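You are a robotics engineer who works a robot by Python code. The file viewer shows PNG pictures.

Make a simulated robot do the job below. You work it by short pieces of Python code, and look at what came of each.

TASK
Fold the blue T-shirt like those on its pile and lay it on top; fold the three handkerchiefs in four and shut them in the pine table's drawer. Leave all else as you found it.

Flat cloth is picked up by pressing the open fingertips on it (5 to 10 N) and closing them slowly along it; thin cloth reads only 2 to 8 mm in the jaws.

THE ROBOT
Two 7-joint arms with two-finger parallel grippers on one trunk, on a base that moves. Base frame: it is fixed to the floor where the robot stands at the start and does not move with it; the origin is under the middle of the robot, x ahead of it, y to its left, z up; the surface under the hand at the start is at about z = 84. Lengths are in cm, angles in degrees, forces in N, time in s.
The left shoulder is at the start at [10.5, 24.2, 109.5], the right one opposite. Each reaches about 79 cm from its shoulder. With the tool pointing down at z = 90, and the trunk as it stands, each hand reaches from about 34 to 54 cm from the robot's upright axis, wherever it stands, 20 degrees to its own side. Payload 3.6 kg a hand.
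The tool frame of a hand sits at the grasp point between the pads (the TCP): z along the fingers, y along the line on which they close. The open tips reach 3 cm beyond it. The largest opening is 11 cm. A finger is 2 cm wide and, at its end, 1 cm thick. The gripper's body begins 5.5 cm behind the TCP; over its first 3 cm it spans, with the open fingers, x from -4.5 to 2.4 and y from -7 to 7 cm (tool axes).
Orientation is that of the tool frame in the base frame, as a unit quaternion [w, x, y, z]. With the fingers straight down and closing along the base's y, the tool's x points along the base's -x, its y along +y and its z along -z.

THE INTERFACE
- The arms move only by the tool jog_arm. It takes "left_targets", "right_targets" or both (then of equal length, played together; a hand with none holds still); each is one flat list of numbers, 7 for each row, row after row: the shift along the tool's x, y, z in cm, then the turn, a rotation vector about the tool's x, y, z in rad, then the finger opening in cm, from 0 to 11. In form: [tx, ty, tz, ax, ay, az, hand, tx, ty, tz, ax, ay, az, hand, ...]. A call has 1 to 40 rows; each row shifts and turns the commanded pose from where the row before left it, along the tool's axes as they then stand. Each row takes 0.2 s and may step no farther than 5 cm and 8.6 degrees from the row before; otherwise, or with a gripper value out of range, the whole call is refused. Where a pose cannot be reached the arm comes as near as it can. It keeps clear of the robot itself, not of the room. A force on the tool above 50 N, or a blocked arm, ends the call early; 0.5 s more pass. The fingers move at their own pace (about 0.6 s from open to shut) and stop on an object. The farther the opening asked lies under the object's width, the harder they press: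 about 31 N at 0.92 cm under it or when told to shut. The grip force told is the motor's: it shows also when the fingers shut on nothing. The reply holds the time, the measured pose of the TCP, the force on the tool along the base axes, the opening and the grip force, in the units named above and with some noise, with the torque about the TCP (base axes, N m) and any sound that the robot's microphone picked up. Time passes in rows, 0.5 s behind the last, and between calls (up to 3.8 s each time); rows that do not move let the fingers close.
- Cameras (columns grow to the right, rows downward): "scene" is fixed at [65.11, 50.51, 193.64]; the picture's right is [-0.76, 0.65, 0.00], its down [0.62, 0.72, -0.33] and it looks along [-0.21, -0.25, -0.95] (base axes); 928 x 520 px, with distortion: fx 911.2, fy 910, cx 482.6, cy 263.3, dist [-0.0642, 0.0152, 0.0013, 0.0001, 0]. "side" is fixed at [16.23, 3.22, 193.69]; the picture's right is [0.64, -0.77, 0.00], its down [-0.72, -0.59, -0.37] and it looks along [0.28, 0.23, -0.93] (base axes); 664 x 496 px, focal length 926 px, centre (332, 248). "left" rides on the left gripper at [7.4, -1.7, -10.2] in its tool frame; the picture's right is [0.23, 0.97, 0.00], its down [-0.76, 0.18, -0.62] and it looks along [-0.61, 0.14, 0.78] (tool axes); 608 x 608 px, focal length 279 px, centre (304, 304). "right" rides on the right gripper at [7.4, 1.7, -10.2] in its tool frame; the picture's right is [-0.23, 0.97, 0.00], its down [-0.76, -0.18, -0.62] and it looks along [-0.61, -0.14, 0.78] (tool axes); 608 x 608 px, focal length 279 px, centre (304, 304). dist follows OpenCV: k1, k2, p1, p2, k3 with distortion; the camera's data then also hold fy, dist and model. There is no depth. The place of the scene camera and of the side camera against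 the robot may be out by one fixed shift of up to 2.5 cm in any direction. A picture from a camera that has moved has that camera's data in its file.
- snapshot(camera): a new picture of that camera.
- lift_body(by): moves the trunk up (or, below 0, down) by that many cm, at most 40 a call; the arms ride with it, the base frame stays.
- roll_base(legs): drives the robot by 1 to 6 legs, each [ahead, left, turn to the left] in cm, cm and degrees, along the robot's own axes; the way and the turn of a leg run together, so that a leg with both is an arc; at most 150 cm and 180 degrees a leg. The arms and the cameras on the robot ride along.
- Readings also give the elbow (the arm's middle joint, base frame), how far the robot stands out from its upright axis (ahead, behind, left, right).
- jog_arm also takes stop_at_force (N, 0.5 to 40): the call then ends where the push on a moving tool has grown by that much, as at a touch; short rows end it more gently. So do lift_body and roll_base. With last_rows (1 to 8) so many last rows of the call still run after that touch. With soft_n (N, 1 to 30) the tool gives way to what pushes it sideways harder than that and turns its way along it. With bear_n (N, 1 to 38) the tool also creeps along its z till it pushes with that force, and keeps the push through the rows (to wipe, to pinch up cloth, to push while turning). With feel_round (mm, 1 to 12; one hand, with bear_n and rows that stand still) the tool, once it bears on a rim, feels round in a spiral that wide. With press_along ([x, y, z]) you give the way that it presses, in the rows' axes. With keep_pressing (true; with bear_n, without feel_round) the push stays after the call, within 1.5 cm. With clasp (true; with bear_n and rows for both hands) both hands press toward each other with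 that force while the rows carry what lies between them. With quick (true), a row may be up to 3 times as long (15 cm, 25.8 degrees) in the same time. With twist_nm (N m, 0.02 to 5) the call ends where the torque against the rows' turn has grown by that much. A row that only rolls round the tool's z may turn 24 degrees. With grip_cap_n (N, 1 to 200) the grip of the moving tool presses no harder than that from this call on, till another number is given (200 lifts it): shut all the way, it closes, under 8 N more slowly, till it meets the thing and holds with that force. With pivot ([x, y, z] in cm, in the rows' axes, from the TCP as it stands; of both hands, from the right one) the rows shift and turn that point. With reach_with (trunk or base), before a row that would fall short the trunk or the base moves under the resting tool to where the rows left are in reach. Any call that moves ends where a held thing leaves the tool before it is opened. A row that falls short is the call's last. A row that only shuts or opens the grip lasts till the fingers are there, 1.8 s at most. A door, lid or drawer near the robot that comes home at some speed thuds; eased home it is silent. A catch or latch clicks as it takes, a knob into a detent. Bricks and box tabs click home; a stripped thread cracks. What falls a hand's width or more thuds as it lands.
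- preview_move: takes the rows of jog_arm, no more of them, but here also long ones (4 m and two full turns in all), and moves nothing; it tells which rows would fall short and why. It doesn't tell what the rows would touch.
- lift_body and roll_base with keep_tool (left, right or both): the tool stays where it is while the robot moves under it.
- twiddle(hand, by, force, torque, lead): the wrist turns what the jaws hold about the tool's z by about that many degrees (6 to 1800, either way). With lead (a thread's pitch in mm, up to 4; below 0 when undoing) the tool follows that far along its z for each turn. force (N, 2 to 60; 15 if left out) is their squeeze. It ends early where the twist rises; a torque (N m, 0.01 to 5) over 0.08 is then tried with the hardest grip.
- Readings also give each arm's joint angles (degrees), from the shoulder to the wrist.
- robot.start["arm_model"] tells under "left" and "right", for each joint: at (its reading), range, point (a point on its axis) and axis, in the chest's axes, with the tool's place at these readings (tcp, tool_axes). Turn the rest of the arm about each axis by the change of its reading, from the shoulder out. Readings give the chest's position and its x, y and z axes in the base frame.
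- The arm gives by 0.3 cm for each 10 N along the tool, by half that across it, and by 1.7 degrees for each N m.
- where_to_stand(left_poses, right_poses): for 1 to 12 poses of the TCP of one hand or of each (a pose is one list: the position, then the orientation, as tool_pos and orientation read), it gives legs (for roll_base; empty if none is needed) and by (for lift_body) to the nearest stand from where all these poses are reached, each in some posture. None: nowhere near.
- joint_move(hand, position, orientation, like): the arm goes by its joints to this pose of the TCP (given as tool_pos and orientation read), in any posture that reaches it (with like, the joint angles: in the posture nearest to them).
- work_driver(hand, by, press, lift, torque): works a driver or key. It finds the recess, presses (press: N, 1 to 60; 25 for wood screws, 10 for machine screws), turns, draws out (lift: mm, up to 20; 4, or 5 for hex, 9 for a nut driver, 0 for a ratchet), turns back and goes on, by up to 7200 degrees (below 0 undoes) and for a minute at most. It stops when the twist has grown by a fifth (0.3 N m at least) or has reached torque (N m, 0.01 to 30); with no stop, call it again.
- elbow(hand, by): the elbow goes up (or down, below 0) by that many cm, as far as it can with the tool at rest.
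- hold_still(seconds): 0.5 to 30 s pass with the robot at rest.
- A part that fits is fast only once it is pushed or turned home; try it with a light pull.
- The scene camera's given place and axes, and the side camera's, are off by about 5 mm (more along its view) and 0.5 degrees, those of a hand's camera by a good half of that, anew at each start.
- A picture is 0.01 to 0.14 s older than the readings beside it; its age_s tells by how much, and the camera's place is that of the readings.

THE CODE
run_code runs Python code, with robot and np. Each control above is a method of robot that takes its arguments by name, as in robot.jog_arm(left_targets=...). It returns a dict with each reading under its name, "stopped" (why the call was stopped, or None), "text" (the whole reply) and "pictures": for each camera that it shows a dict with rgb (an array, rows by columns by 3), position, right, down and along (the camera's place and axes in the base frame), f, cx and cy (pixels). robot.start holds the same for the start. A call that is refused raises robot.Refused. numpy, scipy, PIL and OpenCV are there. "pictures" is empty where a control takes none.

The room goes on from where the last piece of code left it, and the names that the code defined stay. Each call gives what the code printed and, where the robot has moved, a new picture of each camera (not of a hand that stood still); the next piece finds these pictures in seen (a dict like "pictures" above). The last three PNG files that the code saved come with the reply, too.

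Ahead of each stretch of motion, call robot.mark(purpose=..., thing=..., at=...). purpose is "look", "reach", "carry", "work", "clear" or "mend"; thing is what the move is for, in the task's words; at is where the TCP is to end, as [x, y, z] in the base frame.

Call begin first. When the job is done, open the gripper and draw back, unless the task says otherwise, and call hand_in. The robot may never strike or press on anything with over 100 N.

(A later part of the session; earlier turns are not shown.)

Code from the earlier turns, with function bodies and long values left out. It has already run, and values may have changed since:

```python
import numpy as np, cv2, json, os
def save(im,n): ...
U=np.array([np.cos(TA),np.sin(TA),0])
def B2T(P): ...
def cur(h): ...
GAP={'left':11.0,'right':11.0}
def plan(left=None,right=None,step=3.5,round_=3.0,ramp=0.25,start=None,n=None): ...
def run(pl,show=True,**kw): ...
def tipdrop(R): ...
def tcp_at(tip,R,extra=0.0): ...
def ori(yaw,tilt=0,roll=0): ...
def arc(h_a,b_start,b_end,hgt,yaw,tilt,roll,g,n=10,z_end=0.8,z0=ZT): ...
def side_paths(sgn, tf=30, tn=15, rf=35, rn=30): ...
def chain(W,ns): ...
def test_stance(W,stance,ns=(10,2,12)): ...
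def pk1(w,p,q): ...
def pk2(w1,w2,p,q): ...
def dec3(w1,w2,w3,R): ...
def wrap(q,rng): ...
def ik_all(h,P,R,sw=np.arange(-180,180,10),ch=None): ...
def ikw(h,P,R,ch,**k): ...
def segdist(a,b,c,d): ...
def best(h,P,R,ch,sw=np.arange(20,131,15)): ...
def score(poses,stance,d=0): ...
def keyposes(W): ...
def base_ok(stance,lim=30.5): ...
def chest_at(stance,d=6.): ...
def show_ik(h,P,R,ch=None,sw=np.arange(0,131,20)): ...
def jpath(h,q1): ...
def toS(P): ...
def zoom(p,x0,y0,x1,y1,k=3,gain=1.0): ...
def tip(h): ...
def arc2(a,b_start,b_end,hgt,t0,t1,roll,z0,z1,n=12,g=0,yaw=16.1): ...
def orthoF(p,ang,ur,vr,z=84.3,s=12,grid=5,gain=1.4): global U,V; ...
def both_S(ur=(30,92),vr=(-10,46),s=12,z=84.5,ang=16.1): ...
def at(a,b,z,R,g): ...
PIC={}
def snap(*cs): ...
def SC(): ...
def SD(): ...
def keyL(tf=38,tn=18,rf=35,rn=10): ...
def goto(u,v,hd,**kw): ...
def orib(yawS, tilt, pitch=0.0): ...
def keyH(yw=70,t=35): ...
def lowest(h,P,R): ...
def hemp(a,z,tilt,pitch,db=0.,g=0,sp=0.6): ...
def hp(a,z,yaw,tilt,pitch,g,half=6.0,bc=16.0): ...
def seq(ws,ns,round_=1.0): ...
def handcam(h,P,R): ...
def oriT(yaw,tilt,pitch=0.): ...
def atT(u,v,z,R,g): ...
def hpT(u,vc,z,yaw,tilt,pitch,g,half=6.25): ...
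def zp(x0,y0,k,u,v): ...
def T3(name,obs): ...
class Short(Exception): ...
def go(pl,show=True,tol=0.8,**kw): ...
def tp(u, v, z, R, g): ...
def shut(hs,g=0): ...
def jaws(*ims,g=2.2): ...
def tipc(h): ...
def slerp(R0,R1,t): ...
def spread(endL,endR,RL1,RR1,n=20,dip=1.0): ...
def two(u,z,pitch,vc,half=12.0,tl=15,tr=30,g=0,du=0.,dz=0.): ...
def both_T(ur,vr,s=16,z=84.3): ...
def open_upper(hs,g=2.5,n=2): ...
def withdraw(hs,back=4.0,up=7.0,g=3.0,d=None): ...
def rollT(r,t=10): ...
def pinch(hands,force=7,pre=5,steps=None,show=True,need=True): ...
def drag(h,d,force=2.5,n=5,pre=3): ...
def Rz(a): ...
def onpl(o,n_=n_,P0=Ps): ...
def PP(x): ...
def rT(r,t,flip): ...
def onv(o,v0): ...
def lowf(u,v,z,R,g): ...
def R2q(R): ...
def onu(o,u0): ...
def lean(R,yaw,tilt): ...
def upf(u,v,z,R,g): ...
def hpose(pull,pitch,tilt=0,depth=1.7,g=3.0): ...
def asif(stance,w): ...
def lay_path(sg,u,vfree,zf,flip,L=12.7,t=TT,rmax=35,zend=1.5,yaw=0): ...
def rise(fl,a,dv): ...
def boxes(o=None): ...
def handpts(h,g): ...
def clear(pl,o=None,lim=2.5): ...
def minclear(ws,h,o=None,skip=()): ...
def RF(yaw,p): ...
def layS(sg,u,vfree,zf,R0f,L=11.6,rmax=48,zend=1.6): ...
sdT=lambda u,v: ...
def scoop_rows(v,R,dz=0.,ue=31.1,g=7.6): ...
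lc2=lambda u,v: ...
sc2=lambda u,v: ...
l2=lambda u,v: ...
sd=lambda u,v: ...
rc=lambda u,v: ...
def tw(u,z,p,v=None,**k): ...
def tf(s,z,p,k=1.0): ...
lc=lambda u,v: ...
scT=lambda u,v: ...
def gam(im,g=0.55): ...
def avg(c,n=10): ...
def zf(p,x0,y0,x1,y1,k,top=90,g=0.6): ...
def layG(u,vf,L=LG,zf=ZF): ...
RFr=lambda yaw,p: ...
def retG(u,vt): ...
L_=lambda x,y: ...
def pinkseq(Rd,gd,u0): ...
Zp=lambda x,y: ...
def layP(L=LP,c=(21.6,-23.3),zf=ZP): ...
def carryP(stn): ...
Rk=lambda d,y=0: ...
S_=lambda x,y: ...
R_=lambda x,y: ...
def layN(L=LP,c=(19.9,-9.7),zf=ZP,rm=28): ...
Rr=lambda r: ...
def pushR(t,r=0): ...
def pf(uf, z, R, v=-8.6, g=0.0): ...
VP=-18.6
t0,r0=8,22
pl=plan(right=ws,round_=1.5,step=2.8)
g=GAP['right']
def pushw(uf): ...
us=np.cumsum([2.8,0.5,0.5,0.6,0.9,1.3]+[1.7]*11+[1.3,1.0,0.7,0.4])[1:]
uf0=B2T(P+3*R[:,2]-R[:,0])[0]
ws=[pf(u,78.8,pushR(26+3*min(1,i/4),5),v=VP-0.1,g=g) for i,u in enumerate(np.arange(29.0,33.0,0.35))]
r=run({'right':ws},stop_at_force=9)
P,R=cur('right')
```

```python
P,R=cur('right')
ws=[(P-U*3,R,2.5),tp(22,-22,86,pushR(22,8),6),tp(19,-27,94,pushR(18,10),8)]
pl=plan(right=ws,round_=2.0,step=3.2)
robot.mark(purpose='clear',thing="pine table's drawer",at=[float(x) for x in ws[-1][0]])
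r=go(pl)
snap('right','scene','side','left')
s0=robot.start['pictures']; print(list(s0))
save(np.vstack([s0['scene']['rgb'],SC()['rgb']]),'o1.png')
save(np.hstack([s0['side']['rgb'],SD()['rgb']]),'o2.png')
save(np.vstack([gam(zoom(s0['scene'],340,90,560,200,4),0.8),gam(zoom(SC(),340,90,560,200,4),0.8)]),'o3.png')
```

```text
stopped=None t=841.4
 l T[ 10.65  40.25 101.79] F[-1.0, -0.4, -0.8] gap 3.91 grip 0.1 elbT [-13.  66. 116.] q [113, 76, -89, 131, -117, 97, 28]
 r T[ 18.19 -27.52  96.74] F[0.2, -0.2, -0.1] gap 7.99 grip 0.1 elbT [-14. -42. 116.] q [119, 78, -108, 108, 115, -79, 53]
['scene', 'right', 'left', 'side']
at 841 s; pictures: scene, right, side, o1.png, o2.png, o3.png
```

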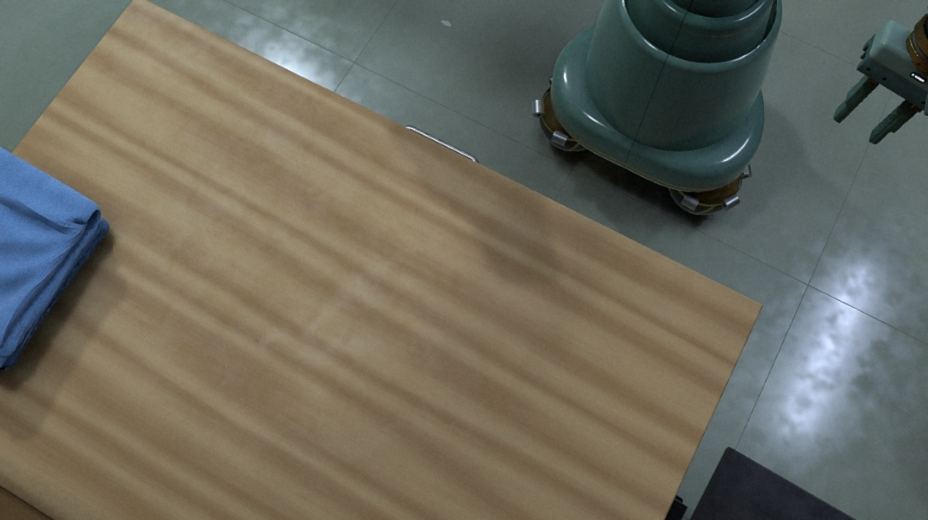

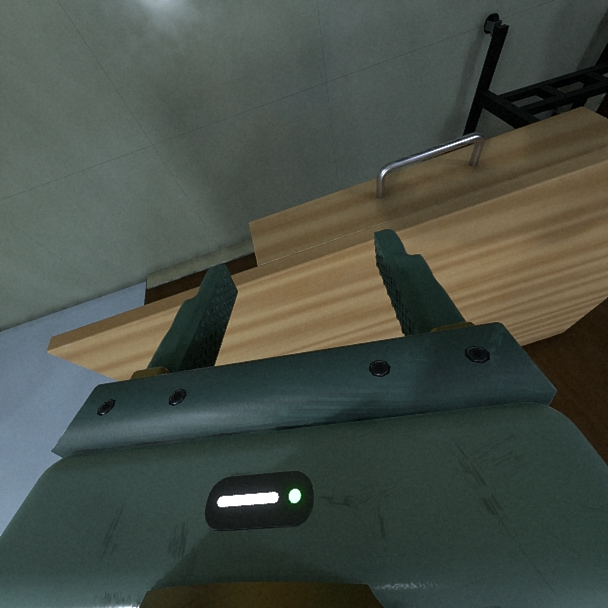

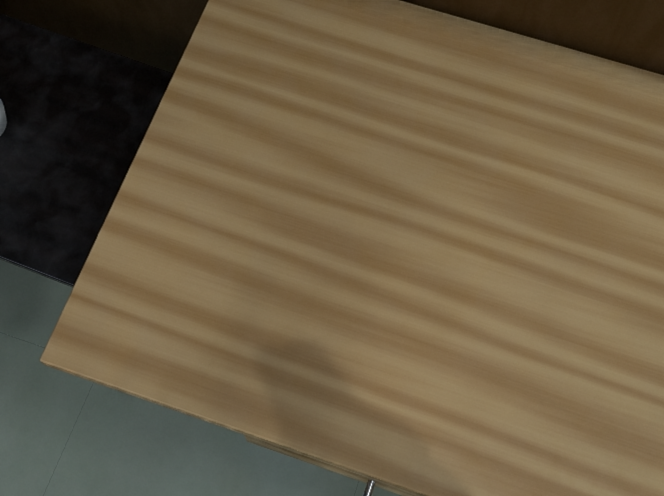

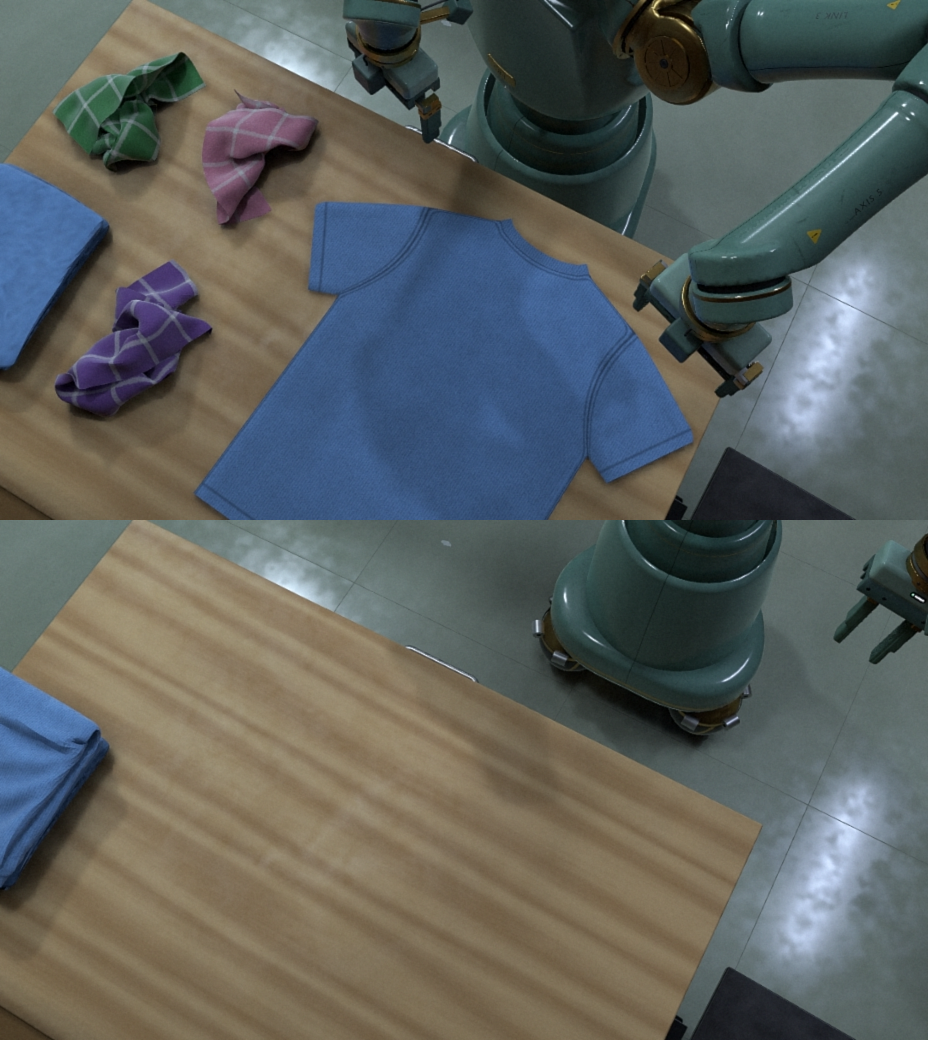

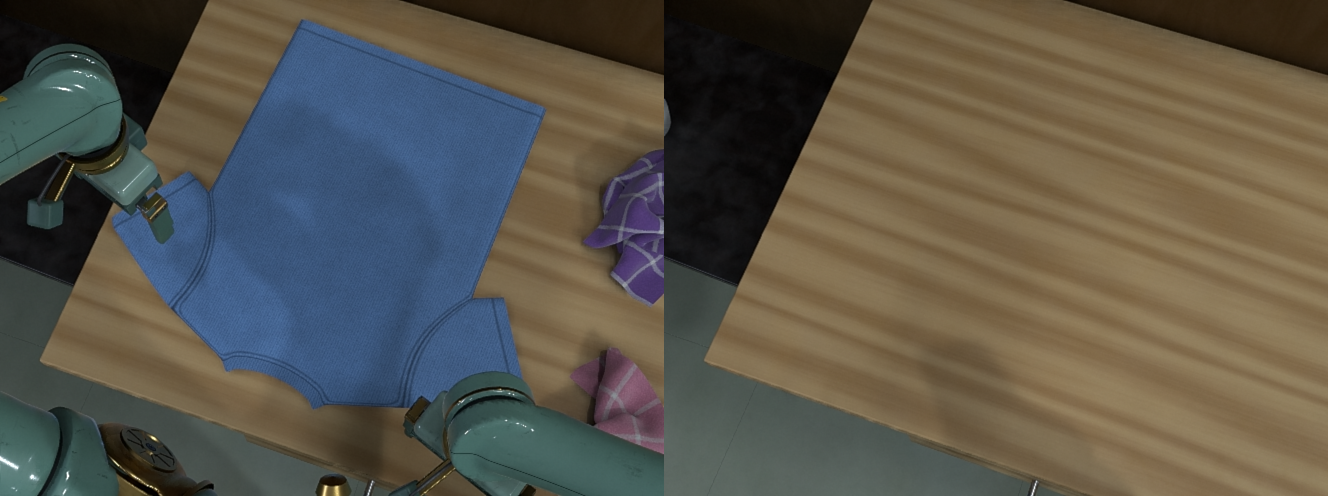

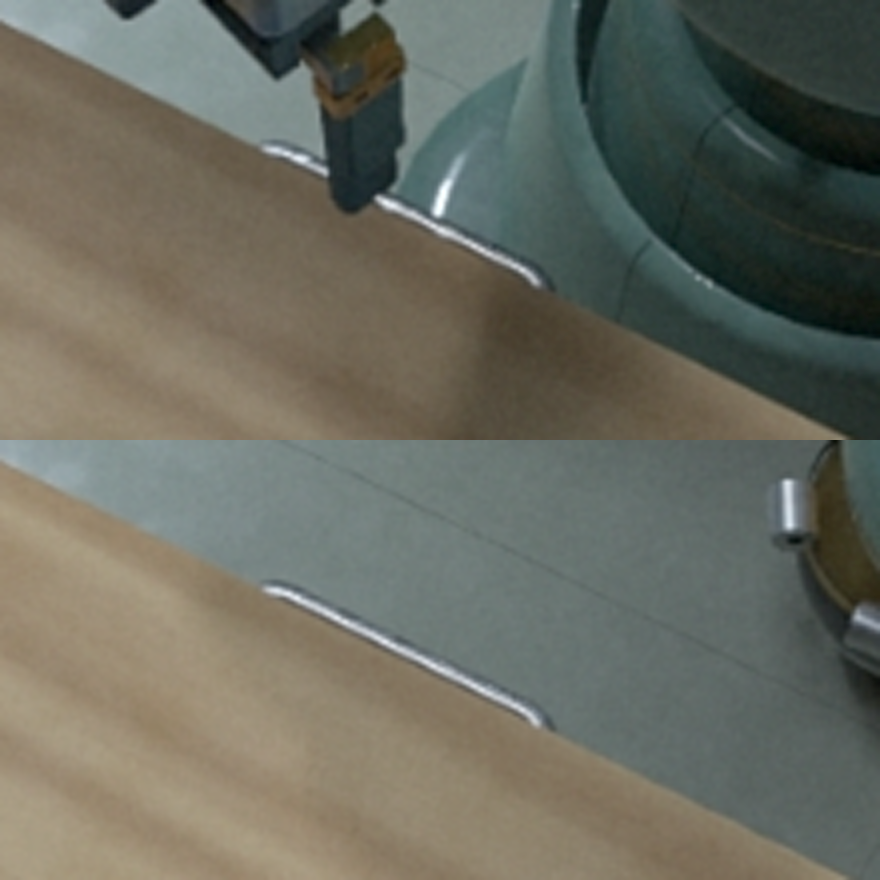

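```python
save(np.hstack([gam(PIC['left']['rgb'],0.7),gam(PIC['right']['rgb'],0.7)]),'o1.png')
save(np.hstack([gam(zoom(s0['scene'],0,130,140,400,3),0.8),gam(zoom(SC(),0,130,140,400,3),0.8)]),'o2.png')
```

```text
at 841 s; pictures: o1.png, o2.png
```

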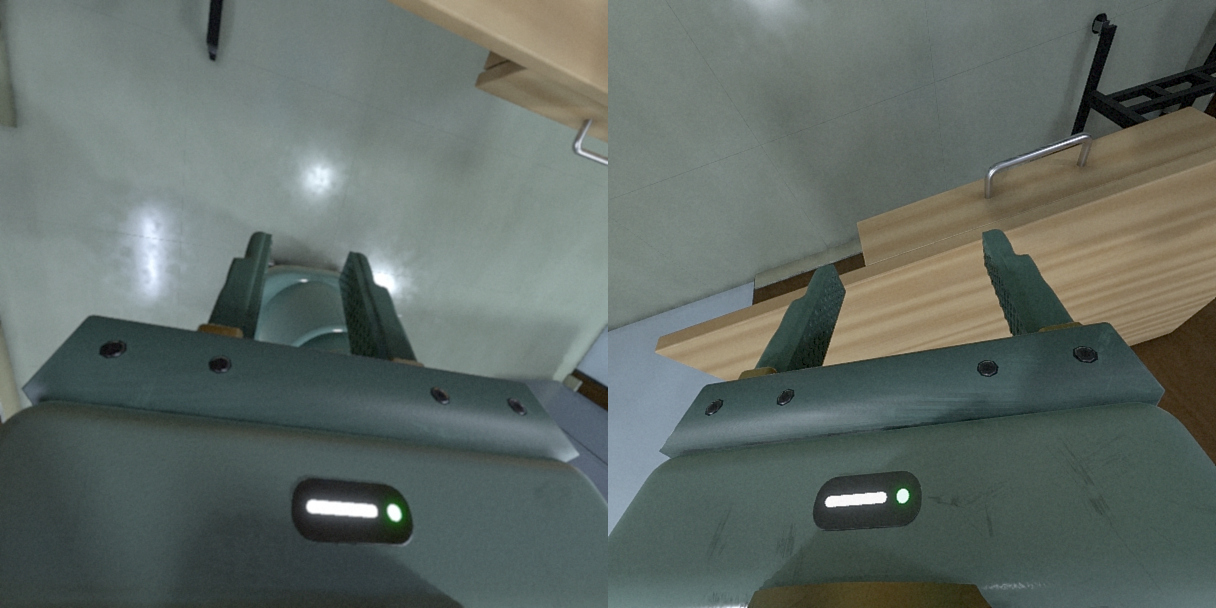

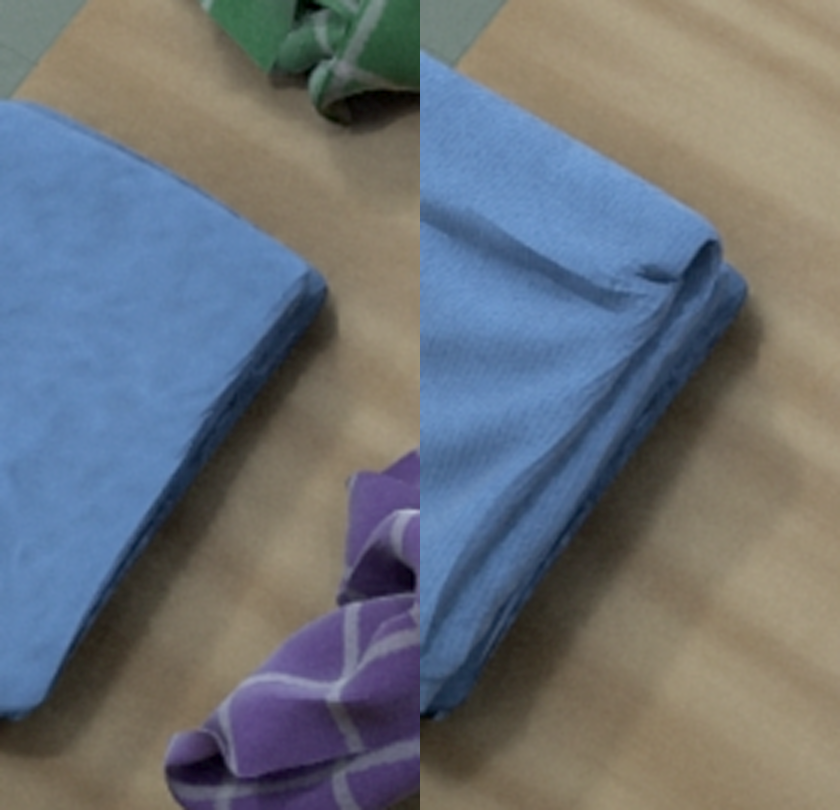

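Request:
hand_in()

```text
Handed in.
```

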